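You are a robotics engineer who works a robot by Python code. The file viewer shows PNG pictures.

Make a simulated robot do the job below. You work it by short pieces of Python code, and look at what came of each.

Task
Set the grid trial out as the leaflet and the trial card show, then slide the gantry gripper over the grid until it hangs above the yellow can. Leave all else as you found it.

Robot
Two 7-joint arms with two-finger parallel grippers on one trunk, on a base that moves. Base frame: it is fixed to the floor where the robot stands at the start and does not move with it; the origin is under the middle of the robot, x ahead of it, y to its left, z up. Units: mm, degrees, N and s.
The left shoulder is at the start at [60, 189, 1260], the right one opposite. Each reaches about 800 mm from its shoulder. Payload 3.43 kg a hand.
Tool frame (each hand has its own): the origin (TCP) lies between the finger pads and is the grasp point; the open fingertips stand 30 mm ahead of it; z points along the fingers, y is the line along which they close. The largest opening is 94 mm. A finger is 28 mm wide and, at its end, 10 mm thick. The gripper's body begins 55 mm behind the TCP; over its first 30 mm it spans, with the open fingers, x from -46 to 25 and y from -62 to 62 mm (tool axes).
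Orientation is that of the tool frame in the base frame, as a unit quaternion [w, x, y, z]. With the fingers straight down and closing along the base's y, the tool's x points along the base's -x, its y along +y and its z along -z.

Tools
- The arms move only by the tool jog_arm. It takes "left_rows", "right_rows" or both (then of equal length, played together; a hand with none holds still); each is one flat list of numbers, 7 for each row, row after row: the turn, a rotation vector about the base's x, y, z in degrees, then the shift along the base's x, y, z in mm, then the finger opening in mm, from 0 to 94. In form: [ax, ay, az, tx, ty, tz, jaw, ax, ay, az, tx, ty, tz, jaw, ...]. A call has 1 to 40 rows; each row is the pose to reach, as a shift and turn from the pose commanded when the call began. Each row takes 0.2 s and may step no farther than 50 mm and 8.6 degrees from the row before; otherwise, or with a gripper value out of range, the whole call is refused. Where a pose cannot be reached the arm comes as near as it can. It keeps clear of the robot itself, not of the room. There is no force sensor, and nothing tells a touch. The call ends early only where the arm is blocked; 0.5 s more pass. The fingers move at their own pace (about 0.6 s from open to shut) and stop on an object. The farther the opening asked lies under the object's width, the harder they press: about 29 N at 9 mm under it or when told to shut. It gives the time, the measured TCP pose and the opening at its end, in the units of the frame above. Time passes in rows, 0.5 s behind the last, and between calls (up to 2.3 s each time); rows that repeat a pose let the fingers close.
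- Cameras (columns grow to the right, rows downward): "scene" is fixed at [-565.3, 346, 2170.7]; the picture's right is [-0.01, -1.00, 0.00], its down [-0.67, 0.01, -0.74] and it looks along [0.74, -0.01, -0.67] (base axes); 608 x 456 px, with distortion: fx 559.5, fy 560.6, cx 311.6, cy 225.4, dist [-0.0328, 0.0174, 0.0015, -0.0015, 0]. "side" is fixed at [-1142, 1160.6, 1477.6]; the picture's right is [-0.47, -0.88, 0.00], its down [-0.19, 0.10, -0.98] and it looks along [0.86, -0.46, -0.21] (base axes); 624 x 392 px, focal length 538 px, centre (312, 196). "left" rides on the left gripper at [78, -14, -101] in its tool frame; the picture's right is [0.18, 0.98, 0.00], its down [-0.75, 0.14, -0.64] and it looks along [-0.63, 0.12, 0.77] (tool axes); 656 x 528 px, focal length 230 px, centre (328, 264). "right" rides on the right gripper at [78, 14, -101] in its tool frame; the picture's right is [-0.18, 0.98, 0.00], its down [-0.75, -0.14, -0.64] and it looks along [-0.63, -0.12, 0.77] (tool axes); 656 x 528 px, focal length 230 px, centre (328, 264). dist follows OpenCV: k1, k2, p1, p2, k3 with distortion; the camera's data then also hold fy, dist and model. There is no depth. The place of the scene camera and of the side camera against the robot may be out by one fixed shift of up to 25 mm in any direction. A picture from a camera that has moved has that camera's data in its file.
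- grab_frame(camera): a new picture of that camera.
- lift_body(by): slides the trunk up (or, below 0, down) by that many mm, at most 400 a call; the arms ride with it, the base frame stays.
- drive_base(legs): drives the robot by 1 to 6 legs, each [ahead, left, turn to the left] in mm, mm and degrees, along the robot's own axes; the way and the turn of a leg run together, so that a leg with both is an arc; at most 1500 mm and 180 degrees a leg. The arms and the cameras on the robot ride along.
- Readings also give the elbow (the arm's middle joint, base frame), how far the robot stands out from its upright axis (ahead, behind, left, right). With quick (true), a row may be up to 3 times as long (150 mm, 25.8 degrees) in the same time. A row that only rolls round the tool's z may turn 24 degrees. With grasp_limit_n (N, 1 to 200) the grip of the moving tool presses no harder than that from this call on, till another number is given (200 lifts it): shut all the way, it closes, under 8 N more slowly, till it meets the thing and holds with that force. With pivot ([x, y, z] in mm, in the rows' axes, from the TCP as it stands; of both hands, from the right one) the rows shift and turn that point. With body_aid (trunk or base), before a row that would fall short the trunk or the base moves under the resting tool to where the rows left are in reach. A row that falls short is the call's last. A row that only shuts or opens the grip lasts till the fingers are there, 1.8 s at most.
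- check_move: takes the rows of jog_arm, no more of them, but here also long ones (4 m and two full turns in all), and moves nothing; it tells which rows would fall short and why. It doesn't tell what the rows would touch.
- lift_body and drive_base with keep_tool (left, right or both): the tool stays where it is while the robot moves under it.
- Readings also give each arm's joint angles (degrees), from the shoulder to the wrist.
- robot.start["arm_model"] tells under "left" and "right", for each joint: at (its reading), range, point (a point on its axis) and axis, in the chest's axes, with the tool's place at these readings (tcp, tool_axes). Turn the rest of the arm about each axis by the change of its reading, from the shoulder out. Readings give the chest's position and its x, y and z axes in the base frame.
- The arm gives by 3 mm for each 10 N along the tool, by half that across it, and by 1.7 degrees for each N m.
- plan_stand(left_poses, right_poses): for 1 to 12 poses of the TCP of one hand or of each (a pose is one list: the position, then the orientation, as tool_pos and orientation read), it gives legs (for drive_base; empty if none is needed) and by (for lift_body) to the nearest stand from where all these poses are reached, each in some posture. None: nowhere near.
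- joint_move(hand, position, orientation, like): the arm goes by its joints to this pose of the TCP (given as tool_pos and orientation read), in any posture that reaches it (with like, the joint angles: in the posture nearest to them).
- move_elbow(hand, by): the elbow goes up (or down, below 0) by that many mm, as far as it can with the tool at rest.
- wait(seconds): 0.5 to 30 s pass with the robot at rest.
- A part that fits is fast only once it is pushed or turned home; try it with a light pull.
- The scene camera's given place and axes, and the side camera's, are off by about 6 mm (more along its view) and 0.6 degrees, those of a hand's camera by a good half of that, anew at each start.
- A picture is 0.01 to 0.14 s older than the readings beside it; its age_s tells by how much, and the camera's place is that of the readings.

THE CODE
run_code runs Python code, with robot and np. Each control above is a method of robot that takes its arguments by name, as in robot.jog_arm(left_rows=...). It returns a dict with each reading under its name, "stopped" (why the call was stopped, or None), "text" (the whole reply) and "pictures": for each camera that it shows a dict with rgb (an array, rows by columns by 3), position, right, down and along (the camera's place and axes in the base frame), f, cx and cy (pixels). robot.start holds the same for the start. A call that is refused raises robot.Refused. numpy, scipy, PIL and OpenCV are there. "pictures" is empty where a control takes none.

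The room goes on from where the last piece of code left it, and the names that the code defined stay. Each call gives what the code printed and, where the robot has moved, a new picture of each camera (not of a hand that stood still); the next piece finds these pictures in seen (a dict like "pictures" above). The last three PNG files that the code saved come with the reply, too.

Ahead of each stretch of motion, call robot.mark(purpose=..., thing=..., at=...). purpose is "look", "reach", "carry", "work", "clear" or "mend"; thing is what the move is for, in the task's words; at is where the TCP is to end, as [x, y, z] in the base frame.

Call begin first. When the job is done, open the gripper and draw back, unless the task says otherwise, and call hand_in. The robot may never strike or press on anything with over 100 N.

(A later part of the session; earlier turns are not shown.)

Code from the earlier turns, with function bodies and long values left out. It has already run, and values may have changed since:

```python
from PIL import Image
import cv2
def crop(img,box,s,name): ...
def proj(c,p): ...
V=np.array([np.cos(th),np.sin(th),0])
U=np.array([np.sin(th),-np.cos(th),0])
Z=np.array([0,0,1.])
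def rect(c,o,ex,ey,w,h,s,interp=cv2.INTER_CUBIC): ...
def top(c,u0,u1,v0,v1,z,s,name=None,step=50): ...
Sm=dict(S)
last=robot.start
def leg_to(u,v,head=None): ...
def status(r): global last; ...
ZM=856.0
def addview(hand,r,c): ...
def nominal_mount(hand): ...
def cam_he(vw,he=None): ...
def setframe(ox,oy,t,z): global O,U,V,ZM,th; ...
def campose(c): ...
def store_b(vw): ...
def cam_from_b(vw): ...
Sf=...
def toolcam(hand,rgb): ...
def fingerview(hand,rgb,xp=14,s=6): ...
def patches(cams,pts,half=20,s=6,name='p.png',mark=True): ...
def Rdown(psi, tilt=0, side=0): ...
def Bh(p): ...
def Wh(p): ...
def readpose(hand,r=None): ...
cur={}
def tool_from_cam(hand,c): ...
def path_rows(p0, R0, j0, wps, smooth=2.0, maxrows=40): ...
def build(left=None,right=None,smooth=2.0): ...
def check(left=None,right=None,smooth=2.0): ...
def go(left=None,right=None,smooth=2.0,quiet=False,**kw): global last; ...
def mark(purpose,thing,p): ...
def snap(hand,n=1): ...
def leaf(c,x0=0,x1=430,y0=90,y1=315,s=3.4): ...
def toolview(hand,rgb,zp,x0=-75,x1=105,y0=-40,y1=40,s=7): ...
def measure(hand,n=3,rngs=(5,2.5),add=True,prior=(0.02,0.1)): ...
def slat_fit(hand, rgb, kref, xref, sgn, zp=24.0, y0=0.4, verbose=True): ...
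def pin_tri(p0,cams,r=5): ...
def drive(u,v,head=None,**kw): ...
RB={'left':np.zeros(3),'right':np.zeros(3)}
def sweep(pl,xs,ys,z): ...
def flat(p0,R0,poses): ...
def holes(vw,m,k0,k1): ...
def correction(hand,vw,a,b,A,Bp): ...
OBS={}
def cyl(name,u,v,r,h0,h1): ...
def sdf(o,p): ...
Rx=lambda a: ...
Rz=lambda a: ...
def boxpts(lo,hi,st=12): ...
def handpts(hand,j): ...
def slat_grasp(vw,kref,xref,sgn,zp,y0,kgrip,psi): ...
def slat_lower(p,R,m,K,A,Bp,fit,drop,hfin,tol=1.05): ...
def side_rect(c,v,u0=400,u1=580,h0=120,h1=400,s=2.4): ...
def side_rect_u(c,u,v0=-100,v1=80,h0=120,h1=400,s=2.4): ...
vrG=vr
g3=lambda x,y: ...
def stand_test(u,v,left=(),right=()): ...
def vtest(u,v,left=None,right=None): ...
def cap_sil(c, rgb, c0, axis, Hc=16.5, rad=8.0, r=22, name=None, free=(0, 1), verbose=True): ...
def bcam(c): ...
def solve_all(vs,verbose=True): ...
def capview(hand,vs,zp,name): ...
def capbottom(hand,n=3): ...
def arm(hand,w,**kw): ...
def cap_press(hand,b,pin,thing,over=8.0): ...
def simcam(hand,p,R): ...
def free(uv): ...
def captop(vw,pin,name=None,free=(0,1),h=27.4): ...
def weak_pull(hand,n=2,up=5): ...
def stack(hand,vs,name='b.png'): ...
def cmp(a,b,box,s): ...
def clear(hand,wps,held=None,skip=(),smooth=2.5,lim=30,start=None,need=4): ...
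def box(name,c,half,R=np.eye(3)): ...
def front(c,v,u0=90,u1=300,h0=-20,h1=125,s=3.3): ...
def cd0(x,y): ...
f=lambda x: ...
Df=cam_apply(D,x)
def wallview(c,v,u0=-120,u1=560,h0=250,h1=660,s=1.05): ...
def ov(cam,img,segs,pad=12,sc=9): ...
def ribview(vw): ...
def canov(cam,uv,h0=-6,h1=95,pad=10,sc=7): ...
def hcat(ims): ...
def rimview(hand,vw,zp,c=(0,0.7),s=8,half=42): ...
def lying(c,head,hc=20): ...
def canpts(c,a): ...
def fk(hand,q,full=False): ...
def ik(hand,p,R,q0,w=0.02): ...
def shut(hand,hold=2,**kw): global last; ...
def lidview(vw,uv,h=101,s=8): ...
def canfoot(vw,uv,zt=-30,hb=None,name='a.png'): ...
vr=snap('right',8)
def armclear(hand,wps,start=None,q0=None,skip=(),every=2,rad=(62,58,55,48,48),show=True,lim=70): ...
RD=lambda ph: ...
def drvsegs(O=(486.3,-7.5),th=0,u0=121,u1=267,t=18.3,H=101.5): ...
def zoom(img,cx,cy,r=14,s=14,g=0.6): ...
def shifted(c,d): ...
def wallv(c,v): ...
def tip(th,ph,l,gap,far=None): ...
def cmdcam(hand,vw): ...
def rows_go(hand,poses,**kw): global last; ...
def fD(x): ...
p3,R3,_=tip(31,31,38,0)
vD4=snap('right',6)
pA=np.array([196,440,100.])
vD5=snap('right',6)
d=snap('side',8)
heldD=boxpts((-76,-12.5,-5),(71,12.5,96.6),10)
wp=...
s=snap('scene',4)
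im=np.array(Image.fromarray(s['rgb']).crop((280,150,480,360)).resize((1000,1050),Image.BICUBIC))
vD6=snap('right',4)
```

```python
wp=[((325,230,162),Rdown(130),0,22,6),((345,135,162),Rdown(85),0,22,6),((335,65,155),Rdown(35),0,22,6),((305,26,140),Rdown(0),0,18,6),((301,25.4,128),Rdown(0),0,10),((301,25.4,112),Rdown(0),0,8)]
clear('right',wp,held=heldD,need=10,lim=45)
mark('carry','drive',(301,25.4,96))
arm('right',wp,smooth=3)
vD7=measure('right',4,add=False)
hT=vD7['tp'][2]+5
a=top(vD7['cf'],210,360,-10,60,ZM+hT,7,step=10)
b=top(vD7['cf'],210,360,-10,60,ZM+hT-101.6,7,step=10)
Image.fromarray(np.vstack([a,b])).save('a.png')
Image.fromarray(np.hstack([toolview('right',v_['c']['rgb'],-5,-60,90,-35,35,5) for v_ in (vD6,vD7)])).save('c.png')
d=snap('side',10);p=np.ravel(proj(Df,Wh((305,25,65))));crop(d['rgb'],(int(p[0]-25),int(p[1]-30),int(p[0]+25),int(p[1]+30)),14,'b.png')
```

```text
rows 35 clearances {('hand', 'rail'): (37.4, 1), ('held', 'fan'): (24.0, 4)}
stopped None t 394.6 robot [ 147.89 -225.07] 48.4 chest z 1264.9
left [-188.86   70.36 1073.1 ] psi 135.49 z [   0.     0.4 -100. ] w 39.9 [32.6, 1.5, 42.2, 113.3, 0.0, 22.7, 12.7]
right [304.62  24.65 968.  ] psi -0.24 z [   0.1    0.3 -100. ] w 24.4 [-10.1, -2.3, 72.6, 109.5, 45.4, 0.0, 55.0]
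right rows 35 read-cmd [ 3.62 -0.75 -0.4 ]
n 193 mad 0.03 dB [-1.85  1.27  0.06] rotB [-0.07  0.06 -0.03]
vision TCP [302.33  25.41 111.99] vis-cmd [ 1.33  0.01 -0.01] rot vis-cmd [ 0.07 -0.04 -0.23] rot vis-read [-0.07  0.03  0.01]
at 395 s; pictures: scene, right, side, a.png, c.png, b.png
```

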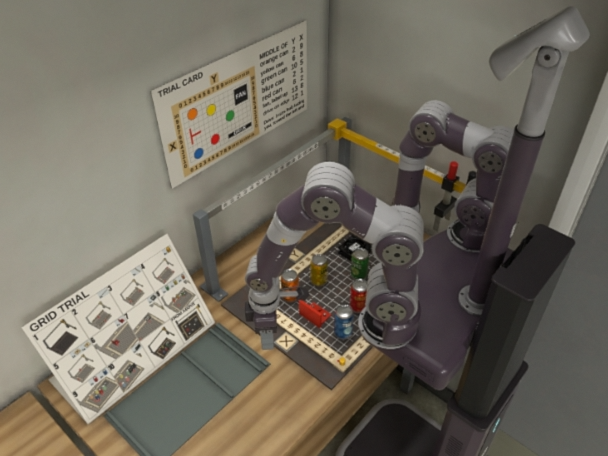

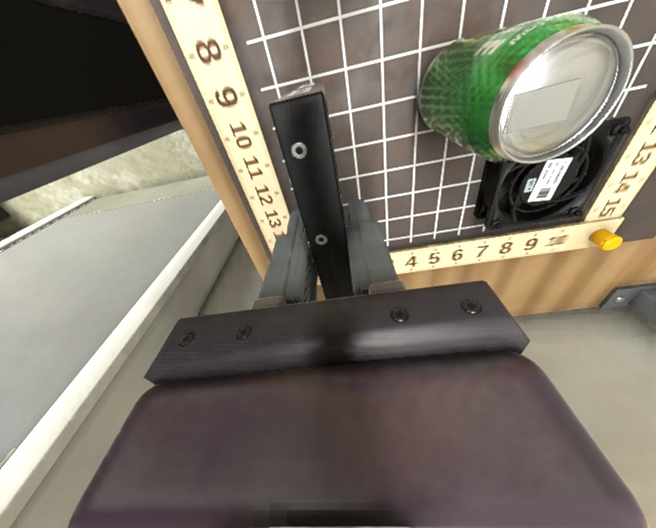

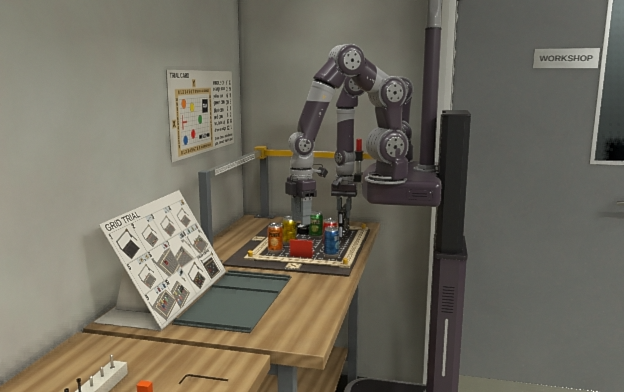

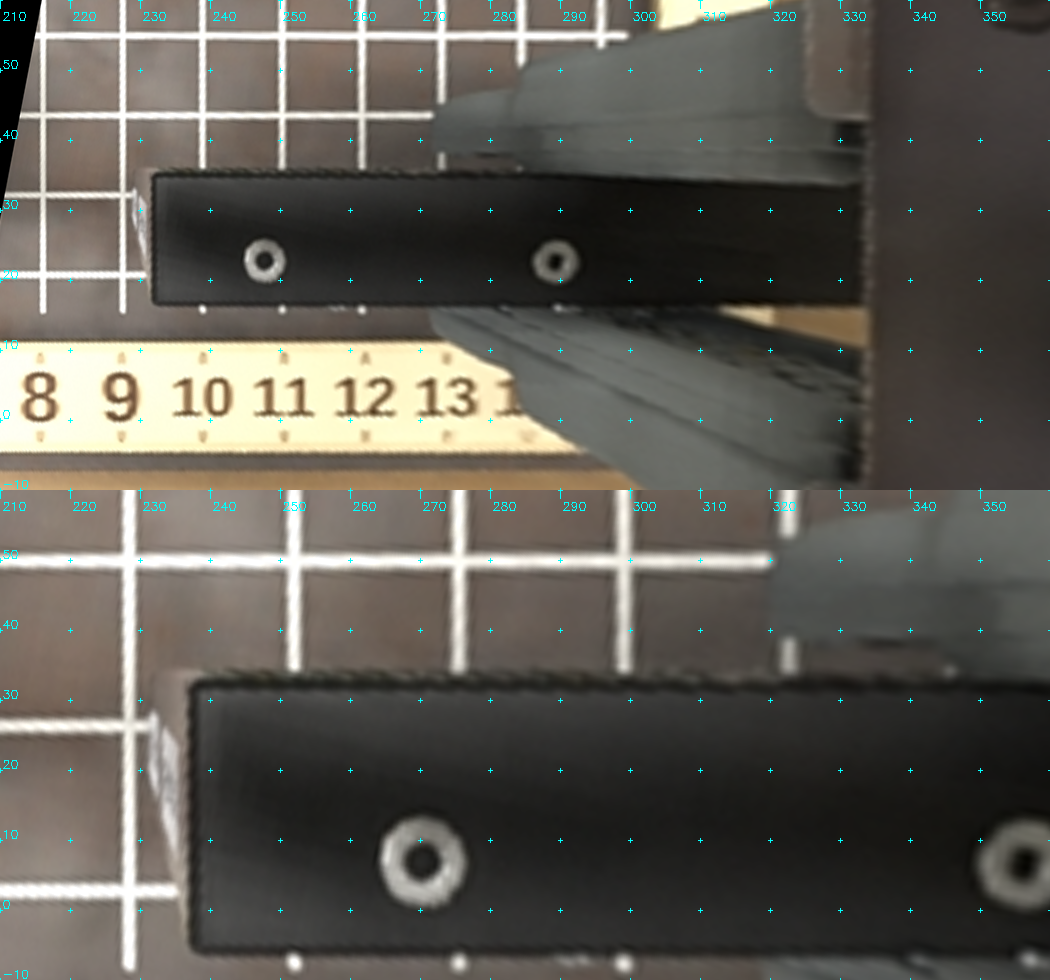

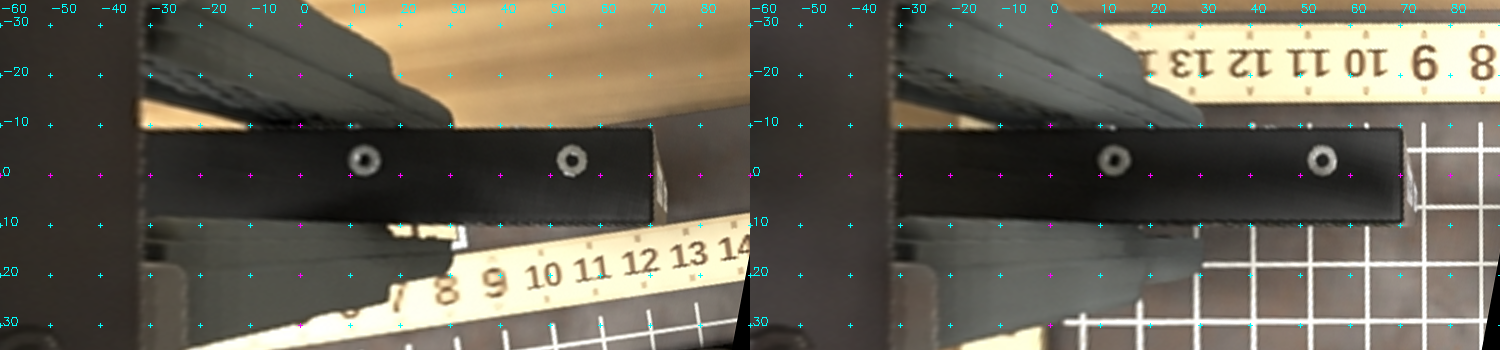

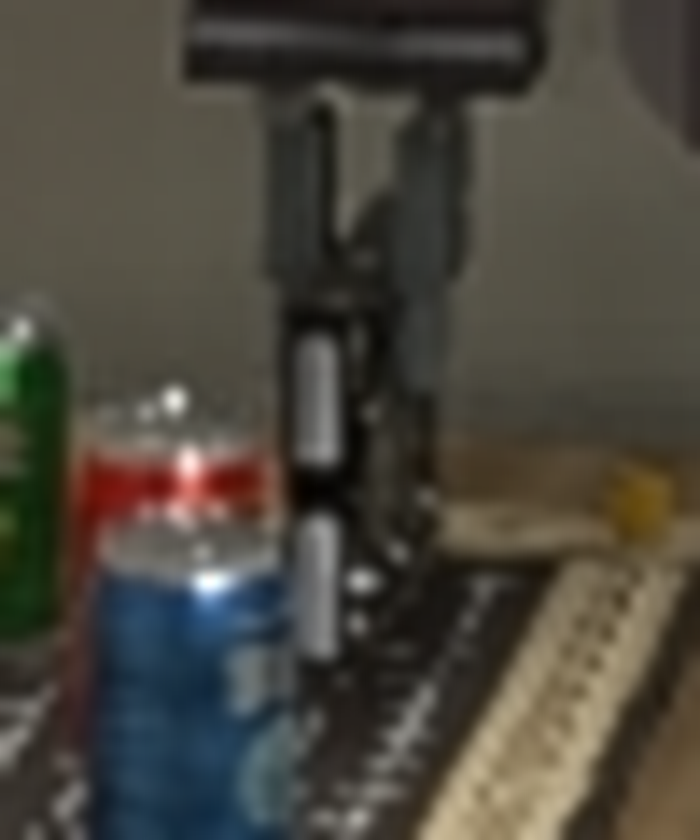

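```python
mark('carry','drive',(301,25.1,96))
arm('right',[((301,25.1,101),Rdown(0.1),0,6),((301,25.1,95.2),None,0,3.5)],smooth=1.0)
vD8=measure('right',3,add=False)
mark('clear','drive',(301,25.1,96))
arm('right',[(None,None,46)],smooth=0.5,quiet=True)
vD9=measure('right',4,add=False)
Image.fromarray(top(vD9['cf'],210,360,-10,60,ZM+101.6,7,step=10)).save('a.png')
box('drive',(304.8,25.4,50.8),(73.5,12.7,50.8))
vl=snap('left',8)
Image.fromarray(leaf(vl['cf'])).save('b.png')
s=snap('scene',10)
Image.fromarray(leaf(s,0,430,0,315,3.2)).save('c.png')
```

```text
stopped None t 396.0 robot [ 147.89 -225.07] 48.4 chest z 1265.1
left [-190.47   69.46 1072.7 ] psi 135.49 z [   0.     0.4 -100. ] w 39.9 [32.6, 1.6, 42.2, 113.3, 0.0, 22.6, 12.7]
right [304.18  23.19 953.4 ] psi -0.24 z [   0.1    0.9 -100. ] w 24.4 [-10.0, -3.7, 79.1, 104.1, 45.4, -0.1, 54.9]
right rows 5 read-cmd [ 3.18 -1.91  1.8 ]
n 186 mad 0.03 dB [-1.56  0.78  1.01] rotB [-0.18 -0.06 -0.05]
vision TCP [302.71  25.39  97.99] vis-cmd [1.71 0.29 2.79] rot vis-cmd [ 0.28 -0.04 -0.3 ] rot vis-read [-0.23  0.01  0.04]
n 183 mad 0.03 dB [-0.91  1.15  0.12] rotB [-0.08 -0.06 -0.02]
vision TCP [302.51  25.21  95.29] vis-cmd [1.51 0.11 0.09] rot vis-cmd [ 0.14 -0.01 -0.29] rot vis-read [-0.22 -0.03  0.05]
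at 397 s; pictures: scene, right, side, a.png, b.png, c.png
```

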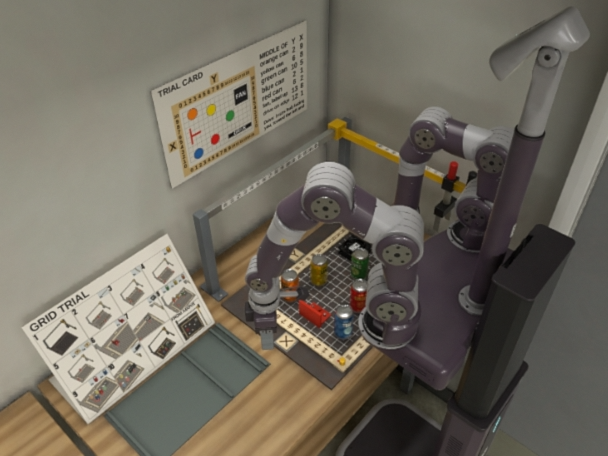

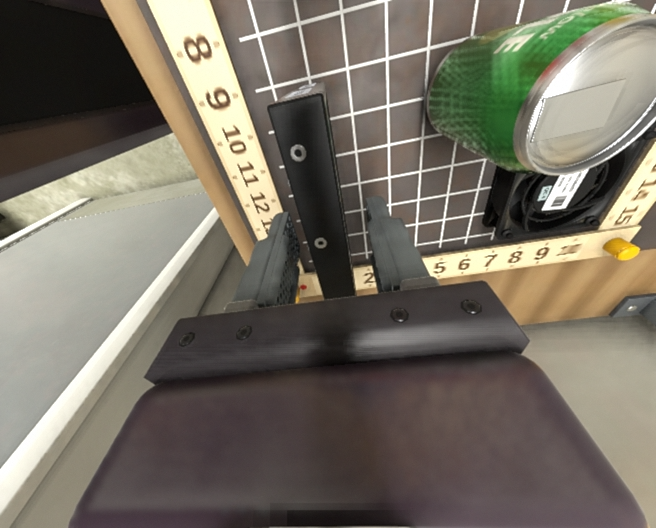

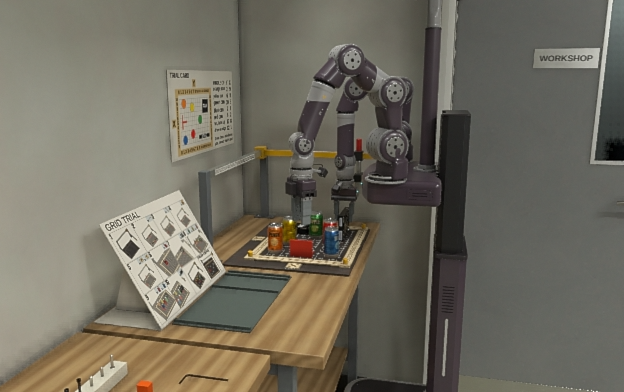

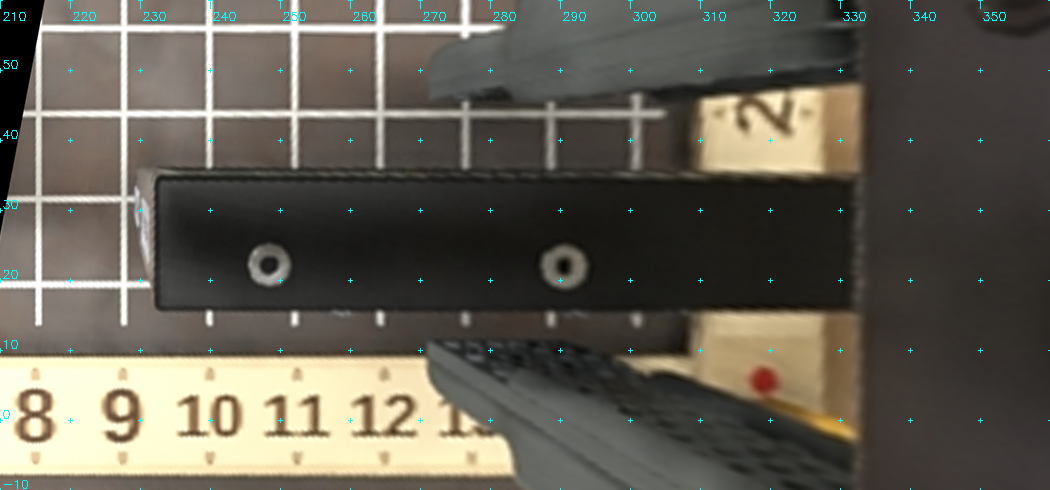

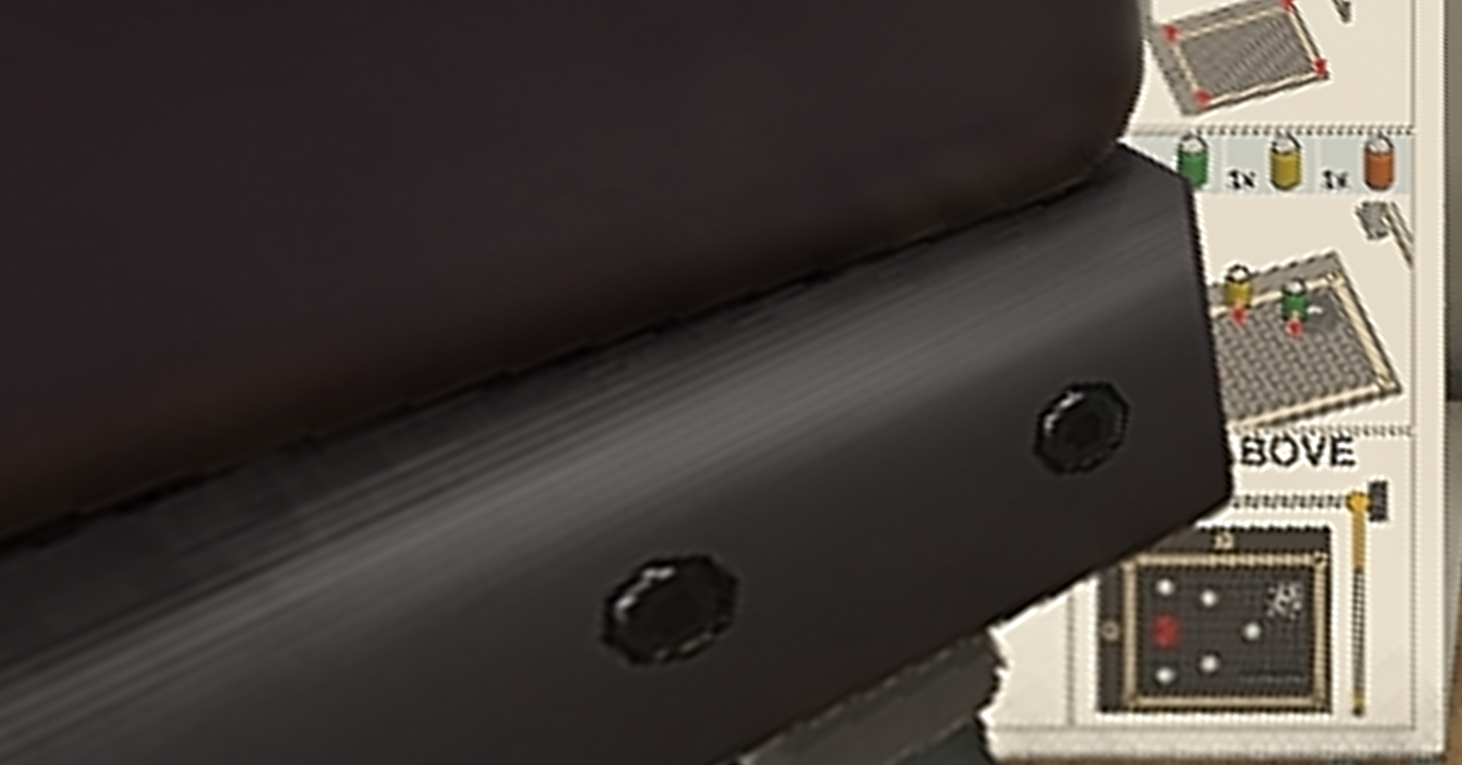

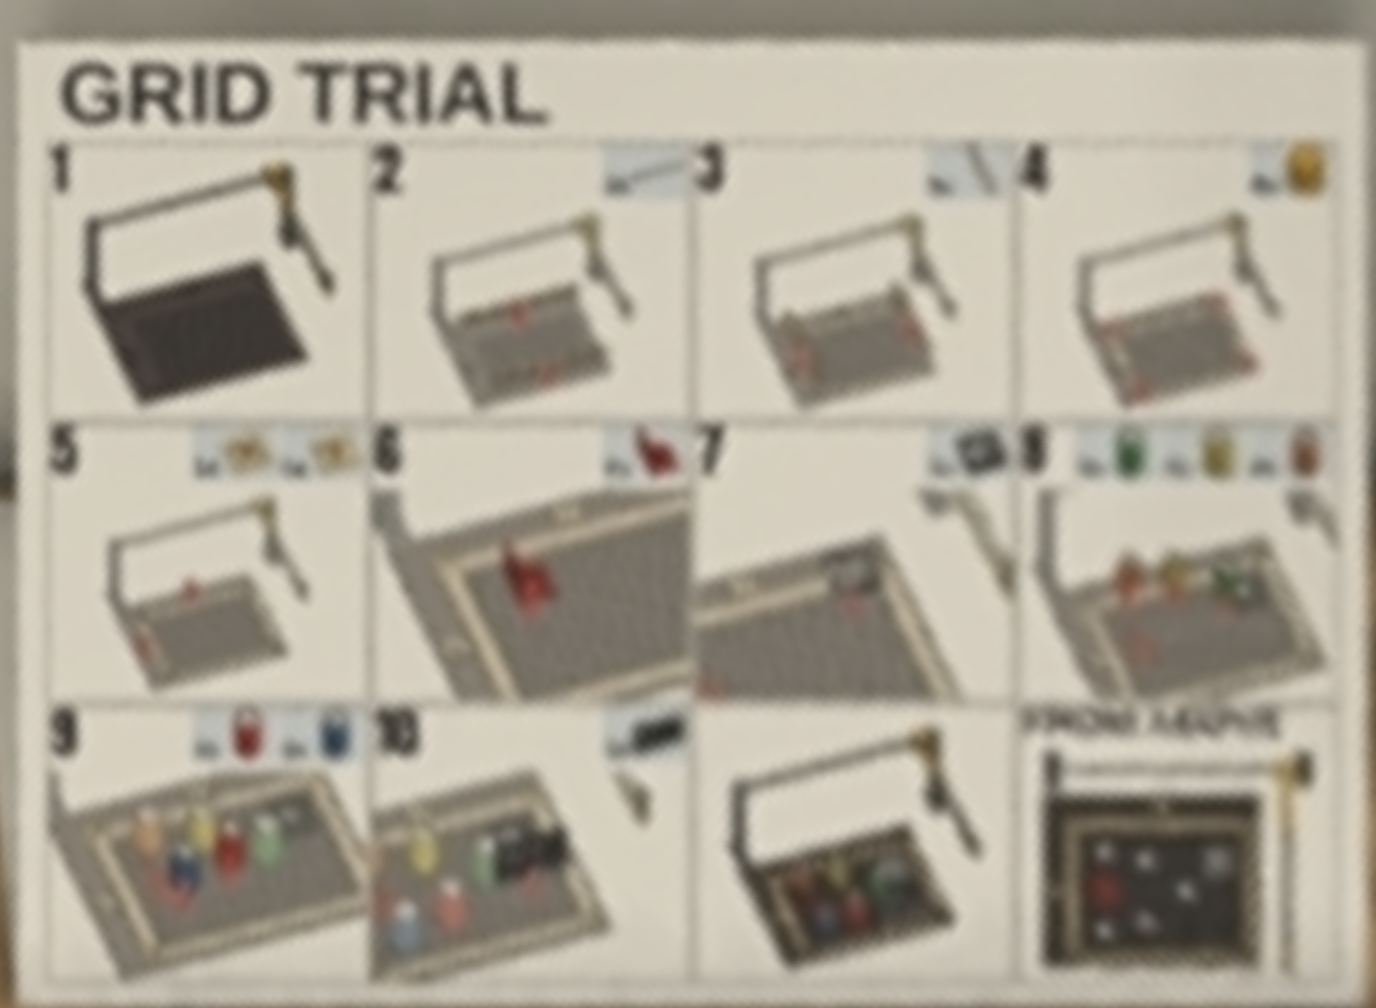

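```python
a=np.array(Image.fromarray(vr['c']['rgb']).crop((90,0,370,280)).resize((840,840),Image.LANCZOS))
b=np.array(Image.fromarray(vrG['c']['rgb']).resize((1044,840),Image.LANCZOS))
Image.fromarray(np.hstack([a,b])).save('a.png')
def sidev(c,u=501,v0=-110,v1=110,h0=100,h1=390,s=2.6):
    im=rect(c,Wh((u,v1,h1)),-V,-Z,v1-v0,h1-h0,s).copy()
    for v in range(-100,v1+1,50):
        cv2.putText(im,str(v),(int((v1-v)*s),12),0,.4,(0,255,255))
        for h in range(h0,h1+1,50):cv2.drawMarker(im,(int((v1-v)*s),int((h1-h)*s)),(0,255,255),cv2.MARKER_CROSS,5,1)
    for h in range(h0,h1+1,50):cv2.putText(im,str(h),(0,int((h1-h)*s)),0,.4,(0,255,255))
    return im
d=snap('side',10);dd=dict(Df);dd['rgb']=d['rgb']
Image.fromarray(np.hstack([sidev(Sm if 'position' in Sm else Sf),sidev(s),sidev(dd)])).save('b.png')
print(last['stands out'],last['trunk travel left (down, up)'])
```

```text
[348.0, 253.0, 390.0, 264.0] [-839.0, 151.0]
at 397 s; pictures: a.png, b.png
```

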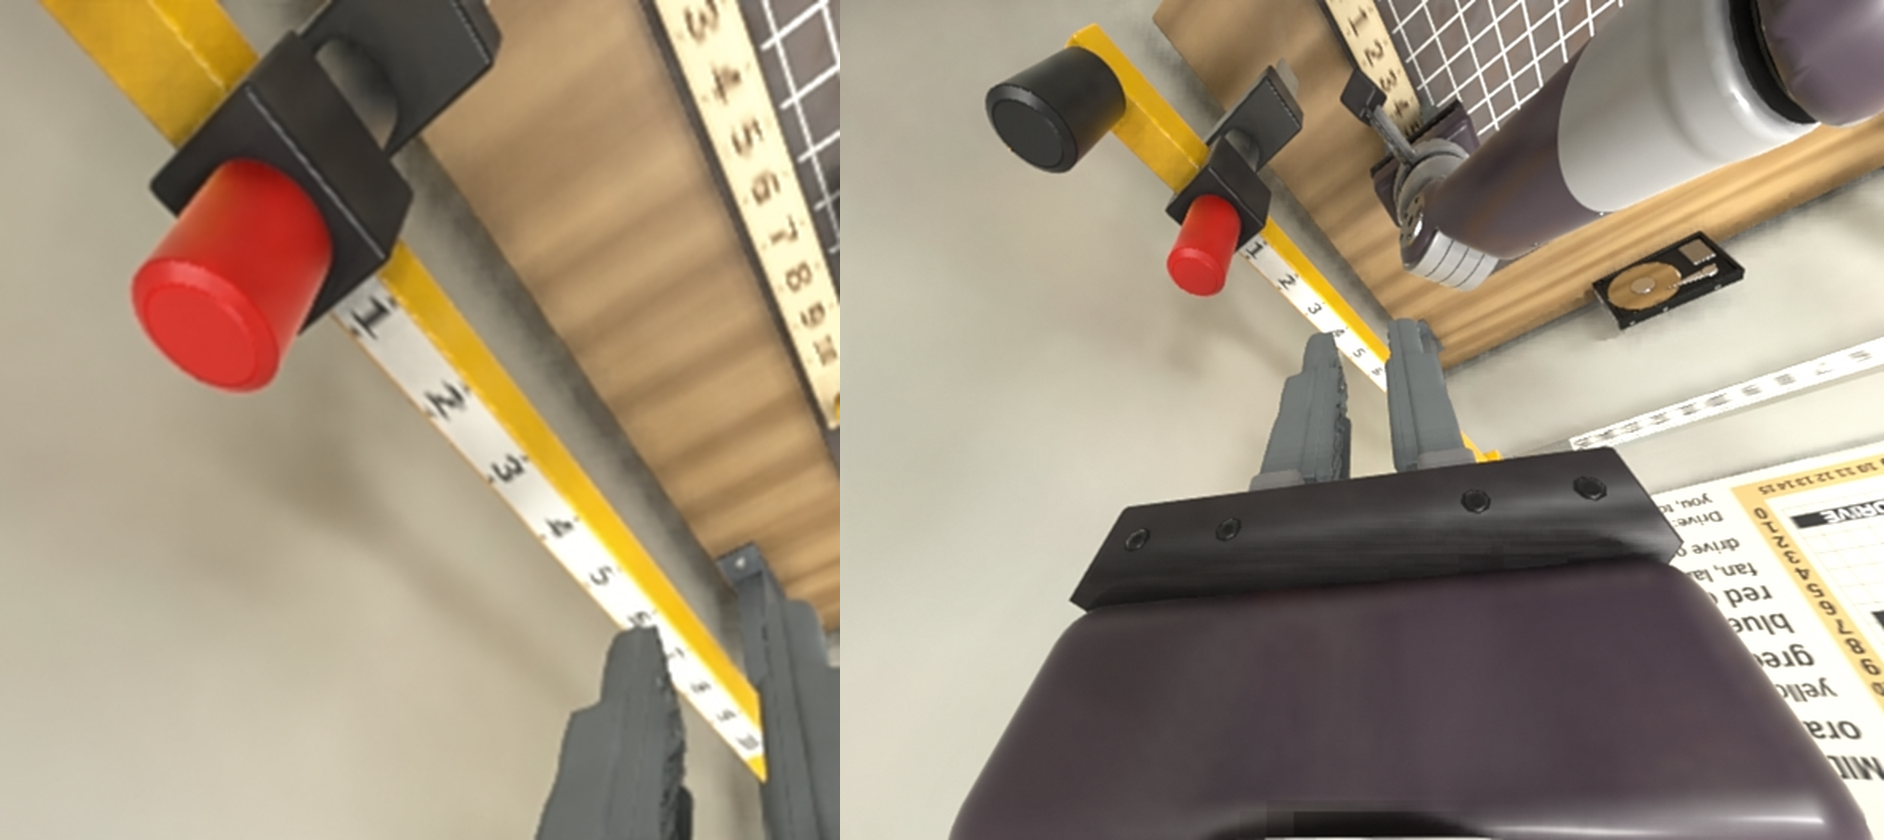

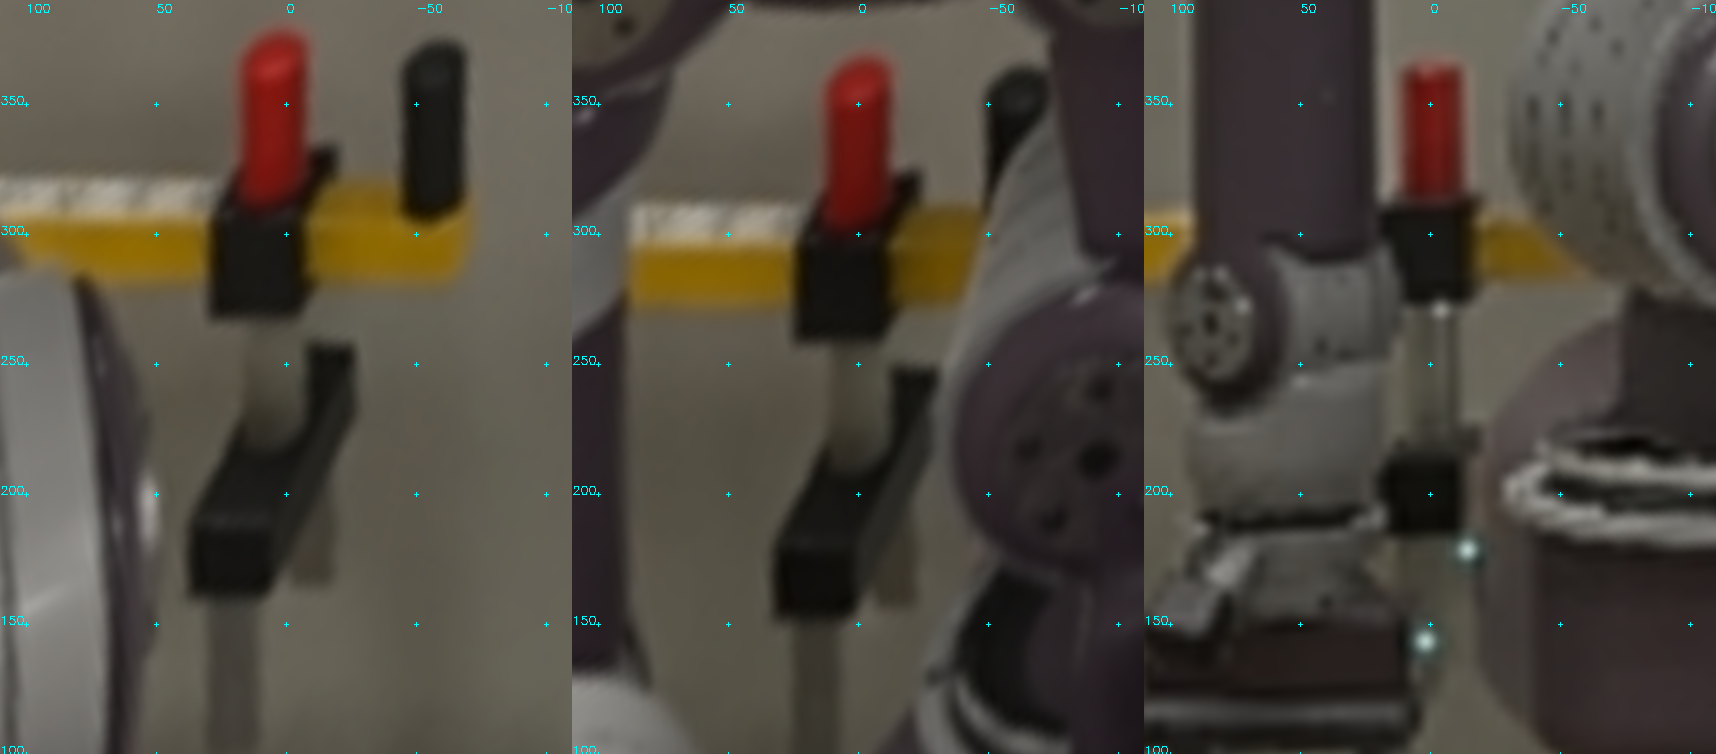

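```python
def ikat(hand,p,R,q0,dv):   # as if the base stood dv further back
    return ik(hand,np.array(p,float)+[0,dv,0],R,np.array(q0,float))
for dv in (90,130,170):
  for ps,tl in ((45,25),(45,15),(20,10),(0,0)):
    R_=Rdown(ps,tl);out=[];q=[20,0,0,130,0,40,0]
    for p_ in ((501-20,-20,410),(501,0,348),(330,100,348),(154,204,348),(140,190,420)):
        q,e=ikat('right',p_,R_,q,dv);out.append((q.round().astype(int).tolist(),round(float(e),1)))
    hp=np.array([501,0,348])+handpts('right',40)@R_.T
    print(dv,ps,tl,'umax %.0f'%hp[:,0].max(),out[0],out[1],out[3])
```

```text
90 45 25 umax 558 ([26, -15, 0, 140, -15, 32, 31], 0.0) ([28, -7, 10, 138, -26, 16, 41], 0.0) ([-31, 42, -12, 92, -30, 55, 93], 1.4)
90 45 15 umax 566 ([29, -9, -2, 134, -6, 42, 21], 0.0) ([30, 0, 4, 134, -8, 28, 21], 0.0) ([-27, 42, -12, 90, -17, 55, 82], 4.6)
90 20 10 umax 556 ([27, -5, -2, 130, -9, 50, 49], 0.0) ([28, 4, 3, 129, -11, 37, 50], 0.0) ([-25, 42, -12, 90, -12, 55, 101], 17.2)
90 0 0 umax 547 ([32, 4, -12, 131, 0, 55, 58], 5.0) ([33, 13, -8, 129, 0, 45, 57], 0.0) ([-22, 42, -12, 89, 0, 55, 112], 16.3)
130 45 25 umax 558 ([21, -8, 1, 134, -19, 32, 38], 0.0) ([24, -1, 9, 132, -29, 18, 47], 0.0) ([-29, 47, -12, 84, -29, 55, 89], 6.1)
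130 45 15 umax 566 ([24, -2, -2, 128, -8, 43, 26], 0.0) ([26, 6, 3, 127, -10, 30, 27], 0.0) ([-25, 47, -12, 82, -17, 55, 78], 11.5)
130 20 10 umax 556 ([23, 2, -3, 123, -9, 51, 53], 0.0) ([25, 10, 2, 122, -11, 39, 53], 0.0) ([-24, 46, -12, 82, -12, 55, 99], 25.0)
130 0 0 umax 547 ([28, 9, -12, 125, 0, 55, 62], 7.0) ([29, 19, -9, 122, 0, 48, 61], 0.0) ([-20, 46, -12, 82, 0, 55, 110], 25.2)
170 45 25 umax 558 ([18, -2, 1, 127, -20, 33, 42], 0.0) ([21, 6, 7, 125, -29, 21, 50], 0.0) ([-27, 52, -12, 75, -28, 55, 85], 12.2)
170 45 15 umax 566 ([21, 4, -2, 121, -9, 44, 29], 0.0) ([23, 12, 2, 120, -10, 32, 30], 0.0) ([-23, 51, -12, 74, -16, 55, 75], 19.5)
170 20 10 umax 556 ([20, 8, -3, 116, -10, 53, 55], 0.0) ([22, 16, 1, 115, -11, 42, 56], 0.0) ([-22, 51, -12, 74, -11, 55, 96], 33.8)
170 0 0 umax 547 ([25, 15, -12, 119, 0, 55, 65], 10.2) ([26, 25, -10, 114, 0, 51, 64], 0.0) ([-19, 51, -12, 74, 0, 55, 109], 35.0)
at 397 s; pictures: none, as the robot has not moved
```

```python
for dv,dz,ps,tl in ((90,0,55,40),(110,0,55,40),(90,0,60,35),(90,120,45,25),(90,140,0,0),(90,120,50,30),(70,120,45,30)):
    R_=Rdown(ps,tl);out=[];q=[20,0,0,130,0,40,0]
    for p_ in (np.array((501,0,352))-55*R_[:,2],(501,0,352),(400,60,352),(300,120,352),(154,204,352),np.array((154,204,352))-70*R_[:,2]):
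        q,e=ik('right',np.array(p_,float)+[0,dv,-dz],R_,np.array(q,float));out.append((q.round().astype(int).tolist(),round(float(e),1)))
    hp=np.array([501,0,352])+handpts('right',40)@R_.T
    print(dv,dz,ps,tl,'umax %.0f'%hp[:,0].max(),'black %.0f'%sdf(OBS['blackknob'],hp).min(),'car %.0f'%sdf(OBS['gcar'],hp).min());print('   ',out)
```

```text
90 0 55 40 umax 552 black 15 car 9
    [([30, -18, 4, 147, -16, 13, 20], 14.0), ([31, -14, 15, 147, 16, -9, -13], 0.1), ([-3, -1, 3, 147, 83, -24, -51], 0.1), ([-23, 13, -1, 132, 106, -35, -59], 0.0), ([-36, 37, -7, 100, 127, -50, -73], 0.0), ([-42, 32, -10, 100, 132, -58, -76], 0.0)]
110 0 55 40 umax 552 black 15 car 9
    [([26, -18, 6, 147, -37, 10, 43], 6.6), ([28, -7, 10, 147, 26, -10, -20], 0.1), ([-3, 5, -1, 145, 84, -23, -53], 0.0), ([-21, 18, -4, 130, 107, -34, -62], 0.0), ([-35, 41, -10, 96, 128, -50, -76], 0.0), ([-40, 36, -13, 97, 133, -58, -79], 0.0)]
90 0 60 35 umax 558 black 19 car 8
    [([36, -18, 2, 147, 12, 16, -16], 5.5), ([35, -18, 22, 139, 52, 3, -56], 0.3), ([1, -3, 5, 144, 98, -16, -75], 0.0), ([-19, 10, 2, 130, 115, -29, -75], 0.0), ([-34, 34, -4, 99, 133, -45, -84], 0.0), ([-39, 28, -7, 99, 138, -54, -87], 0.0)]
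90 120 45 25 umax 558 black 16 car 8
    [([26, -18, 41, 130, -68, 8, 85], 0.2), ([28, -18, 60, 115, -101, 7, 117], 0.1), ([1, -5, 49, 114, -80, 18, 121], 0.0), ([-17, 11, 38, 104, -57, 26, 114], 0.0), ([-31, 38, 22, 76, -36, 45, 102], 0.0), ([-35, 31, 19, 78, -32, 52, 100], 0.0)]
90 140 0 0 umax 547 black 16 car 11
    [([33, 16, 8, 127, 0, 29, 57], 0.0), ([33, 23, 13, 125, 0, 18, 57], 0.0), ([11, 25, 12, 122, 0, 21, 79], 0.0), ([-6, 33, 8, 110, 0, 28, 96], 0.0), ([-22, 52, 0, 81, 0, 47, 112], 0.0), ([-22, 51, -12, 86, 0, 55, 112], 1.2)]
90 120 50 30 umax 556 black 17 car 8
    [([28, -4, 22, 147, 24, -15, -13], 0.0), ([29, 6, 30, 138, 13, -24, -3], 0.0), ([-1, 16, 18, 137, 52, -24, -13], 0.0), ([-19, 30, 5, 127, 92, -25, -37], 0.0), ([-33, 50, -5, 96, 132, -40, -69], 0.0), ([-37, 43, -7, 99, 138, -47, -73], 0.0)]
70 120 45 30 umax 554 black 15 car 8
    [([27, -18, 37, 141, -133, 12, 149], 0.3), ([30, -18, 58, 124, -149, 15, 164], 0.0), ([-2, 1, 40, 127, -112, 23, 157], 0.0), ([-21, 18, 24, 119, -79, 28, 140], 0.0), ([-35, 41, 10, 90, -46, 43, 116], 0.0), ([-39, 35, 7, 92, -40, 50, 112], 0.0)]
at 397 s; pictures: none, as the robot has not moved
```

```python
for dv,dz,ps,tl in ((120,140,45,25),(135,140,45,25),(135,130,45,28),(120,140,35,20)):
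    R_=Rdown(ps,tl);out=[];q=[25,15,10,125,0,0,20]
    for p_ in (np.array((501,0,350))-55*R_[:,2],(501,0,350),(400,60,350),(300,120,350),(154,204,350),np.array((154,204,350))-70*R_[:,2]):
        q,e=ik('right',np.array(p_,float)+[0,dv,-dz],R_,np.array(q,float));out.append((q.round().astype(int).tolist(),round(float(e),1)))
    hp=np.array([501,0,350])+handpts('right',40)@R_.T
    print(dv,dz,ps,tl,'umax %.0f'%hp[:,0].max(),'black %.0f'%sdf(OBS['blackknob'],hp).min(),'car %.0f'%sdf(OBS['gcar'],hp).min());print('   ',out)
print(RB)
```

```text
120 140 45 25 umax 558 black 15 car 6
    [([23, -18, 53, 118, -67, 10, 87], 0.1), ([25, -18, 72, 101, -79, 9, 98], 0.0), ([1, -8, 66, 95, -65, 19, 105], 0.0), ([-16, 9, 55, 83, -49, 29, 104], 0.0), ([-30, 39, 35, 56, -33, 48, 97], 0.0), ([-33, 32, 33, 59, -30, 55, 96], 0.0)]
135 140 45 25 umax 558 black 15 car 6
    [([21, -18, 56, 113, -57, 12, 79], 0.1), ([23, -18, 74, 96, -64, 10, 84], 0.0), ([0, -10, 72, 87, -55, 21, 95], 0.0), ([-15, 7, 63, 73, -44, 32, 97], 0.0), ([-29, 40, 39, 46, -31, 51, 93], 0.0), ([-32, 37, 26, 60, -30, 55, 94], 0.0)]
135 130 45 28 umax 555 black 15 car 6
    [([20, -18, 52, 118, -78, 12, 100], 0.1), ([23, -18, 71, 100, -88, 10, 108], 0.0), ([-1, -6, 63, 96, -71, 21, 112], 0.0), ([-16, 11, 51, 84, -54, 31, 108], 0.0), ([-30, 42, 30, 55, -36, 50, 98], 0.0), ([-33, 38, 21, 65, -34, 55, 98], 0.0)]
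120 140 35 20 umax 557 black 13 car 6
    [([21, -13, 50, 114, -40, 17, 71], 0.1), ([24, -12, 65, 100, -50, 14, 79], 0.0), ([1, -6, 65, 91, -43, 24, 92], 0.0), ([-14, 10, 57, 76, -34, 35, 97], 0.0), ([-28, 42, 35, 49, -25, 55, 97], 0.0), ([-31, 54, -11, 82, -24, 55, 100], 1.8)]
{'left': array([ 1. , -1.2,  0.9]), 'right': array([0.8, 0. , 0.3])}
at 397 s; pictures: none, as the robot has not moved
```

```python
RK=Rdown(45,25);off=np.array([0,100,-140.])
ps_=[(np.array((400,-40,440.))+off,RK,40),(np.array((501,0,350))-55*RK[:,2]+off,RK,40)]+[(np.array(p)+off,RK,40) for p in ((501,0,350),(400,60,350),(300,120,350),(154,204,350))]+[(np.array((154,204,350))-60*RK[:,2]+off,RK,40)]
t=robot.check_move(right_rows=flat(cur['right'][0],cur['right'][1],ps_))['text'];print(t)
assert 'every row' in t
z0=last['chest position'][2]
mark('clear','drive',cur['right'][0]+[0,0,140])
last=robot.lift_body(by=140);status(last)
dz=last['chest position'][2]-z0;print(dz)
for h in cur:cur[h]=(cur[h][0]+[0,0,140],cur[h][1],cur[h][2]);print(h,readpose(h)[0]-cur[h][0])
mark('reach','gantry gripper',cur['right'][0]+[0,-100,0])
r=drive(148,-325)
print({h:cur[h][0] for h in cur})
vE1=measure('right',6,add=False)
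s=snap('scene',10)
def nearface(c,v=14,s_=5):
    return rect(c,Wh((215,v,115)),U,-Z,180,130,s_)
Image.fromarray(np.hstack([nearface(vE1['cf']),nearface(s)])).save('a.png')
```

```text
every row is in reach
stopped None t 399.6 robot [ 147.89 -225.07] 48.4 chest z 1404.2
left [-189.8    70.06 1212.5 ] psi 135.49 z [   0.     0.4 -100. ] w 39.9 [32.6, 2.6, 40.9, 114.1, 0.0, 22.1, 12.7]
right [ 304.12   25.67 1091.7 ] psi -0.24 z [  -0.1    0.4 -100. ] w 46.8 [-10.0, -3.0, 79.6, 103.0, 43.2, 0.0, 57.1]
139.29999999999995
left [0.2  0.06 1.1 ]
right [3.12 0.57 0.1 ]
Traceback (most recent call last):
  File "code161", line 11, in <module>
    r=drive(148,-325)
  File "code19", line 8, in drive
    r0=last;r=robot.drive_base(legs=[leg_to(u,v,head)],**kw);status(r)
              ~~~~~~~~~~~~~~~~^^^^^^^^^^^^^^^^^^^^^^^^^^^^^^
Refused: 1528.045897156847 is not a number from -180 to 180
at 400 s; pictures: scene, right, left, side
```

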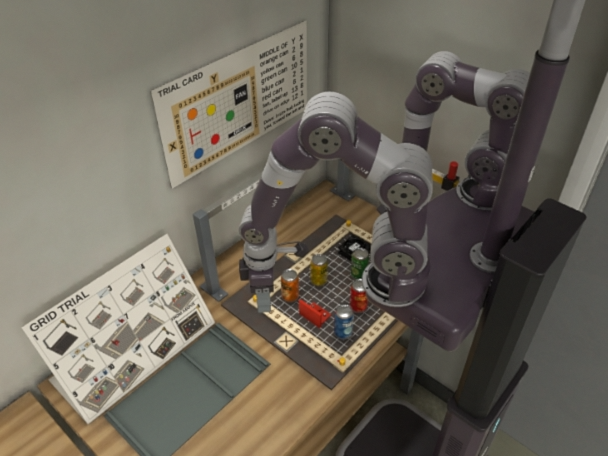

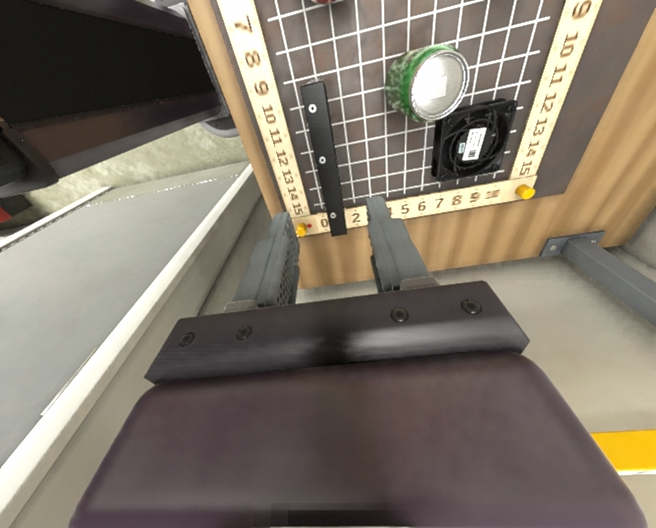

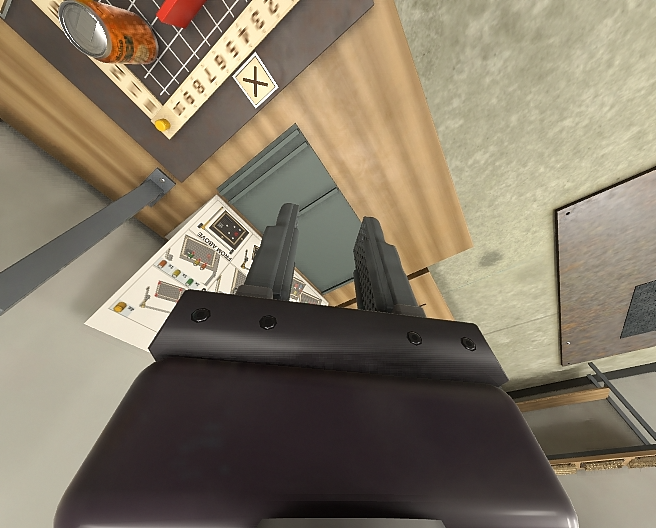

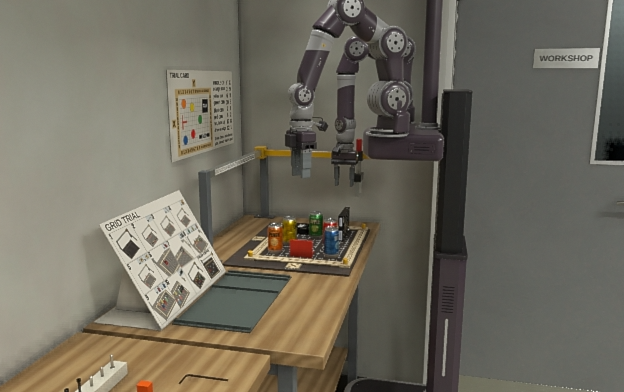

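```python
th=float(np.arctan2(U[1],U[0]));leg=leg_to(148,-325);print(np.degrees(th),leg)
assert -110<leg[0]<-90 and abs(leg[1])<5 and abs(leg[2])<1
mark('reach','gantry gripper',cur['right'][0]+[0,-100,0])
r=drive(148,-325)
print({h:cur[h][0] for h in cur})
vE1=measure('right',6,add=False)
s=snap('scene',10)
def nearface(c,v=14,s_=4.5):
    return rect(c,Wh((215,v,115)),U,-Z,180,130,s_)
Image.fromarray(np.hstack([nearface(vE1['cf']),nearface(s)])).save('a.png')
```

```text
-41.5973998058828 [-78.39477635229643, -78.56748729866597, -89.9973998058828]
Traceback (most recent call last):
  File "code162", line 2, in <module>
    assert -110<leg[0]<-90 and abs(leg[1])<5 and abs(leg[2])<1
           ^^^^^^^^^^^^^^^^^^^^^^^^^^^^^^^^^^^^^^^^^^^^^^^^^^^
AssertionError
at 400 s; pictures: none, as the robot has not moved
```

```python
th=float(np.arctan2(V[1],V[0]));leg=leg_to(148,-325);print(np.degrees(th),leg)
assert -110<leg[0]<-90 and abs(leg[1])<5 and abs(leg[2])<1
mark('reach','gantry gripper',cur['right'][0]+[0,-100,0])
r=drive(148,-325)
print({h:cur[h][0] for h in cur})
vE1=measure('right',6,add=False)
s=snap('scene',10)
def nearface(c,v=14,s_=4.5):
    return rect(c,Wh((215,v,115)),U,-Z,180,130,s_)
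Image.fromarray(np.hstack([nearface(vE1['cf']),nearface(s)])).save('a.png')
```

```text
48.4026001941172 [-99.92590010040738, -0.10995188506930664, 0.0026001941171998055]
stopped None t 401.3 robot [ 148.3  -321.79] 48.6 chest z 1404.4
left [-189.47  -31.54 1213.1 ] psi 135.49 z [   0.     0.8 -100. ] w 39.9 [32.6, 2.6, 40.8, 114.2, 0.1, 22.1, 12.7]
right [ 302.88  -76.11 1091.6 ] psi -0.24 z [  -0.1    0.8 -100. ] w 46.8 [-10.0, -3.1, 79.6, 103.2, 43.2, 0.0, 57.1]
{'left': array([-190.58,  -30.35,  355.31]), 'right': array([303.06, -76.49, 235.18])}
n 193 mad 0.04 dB [-1.35 -0.62  0.77] rotB [ 0.06  0.02 -0.1 ]
vision TCP [302.64 -77.51 236.07] vis-cmd [-0.42 -1.03  0.89] rot vis-cmd [ 0.45  0.06 -0.25] rot vis-read [-0.02  0.01  0.09]
at 401 s; pictures: scene, right, left, side, a.png
```

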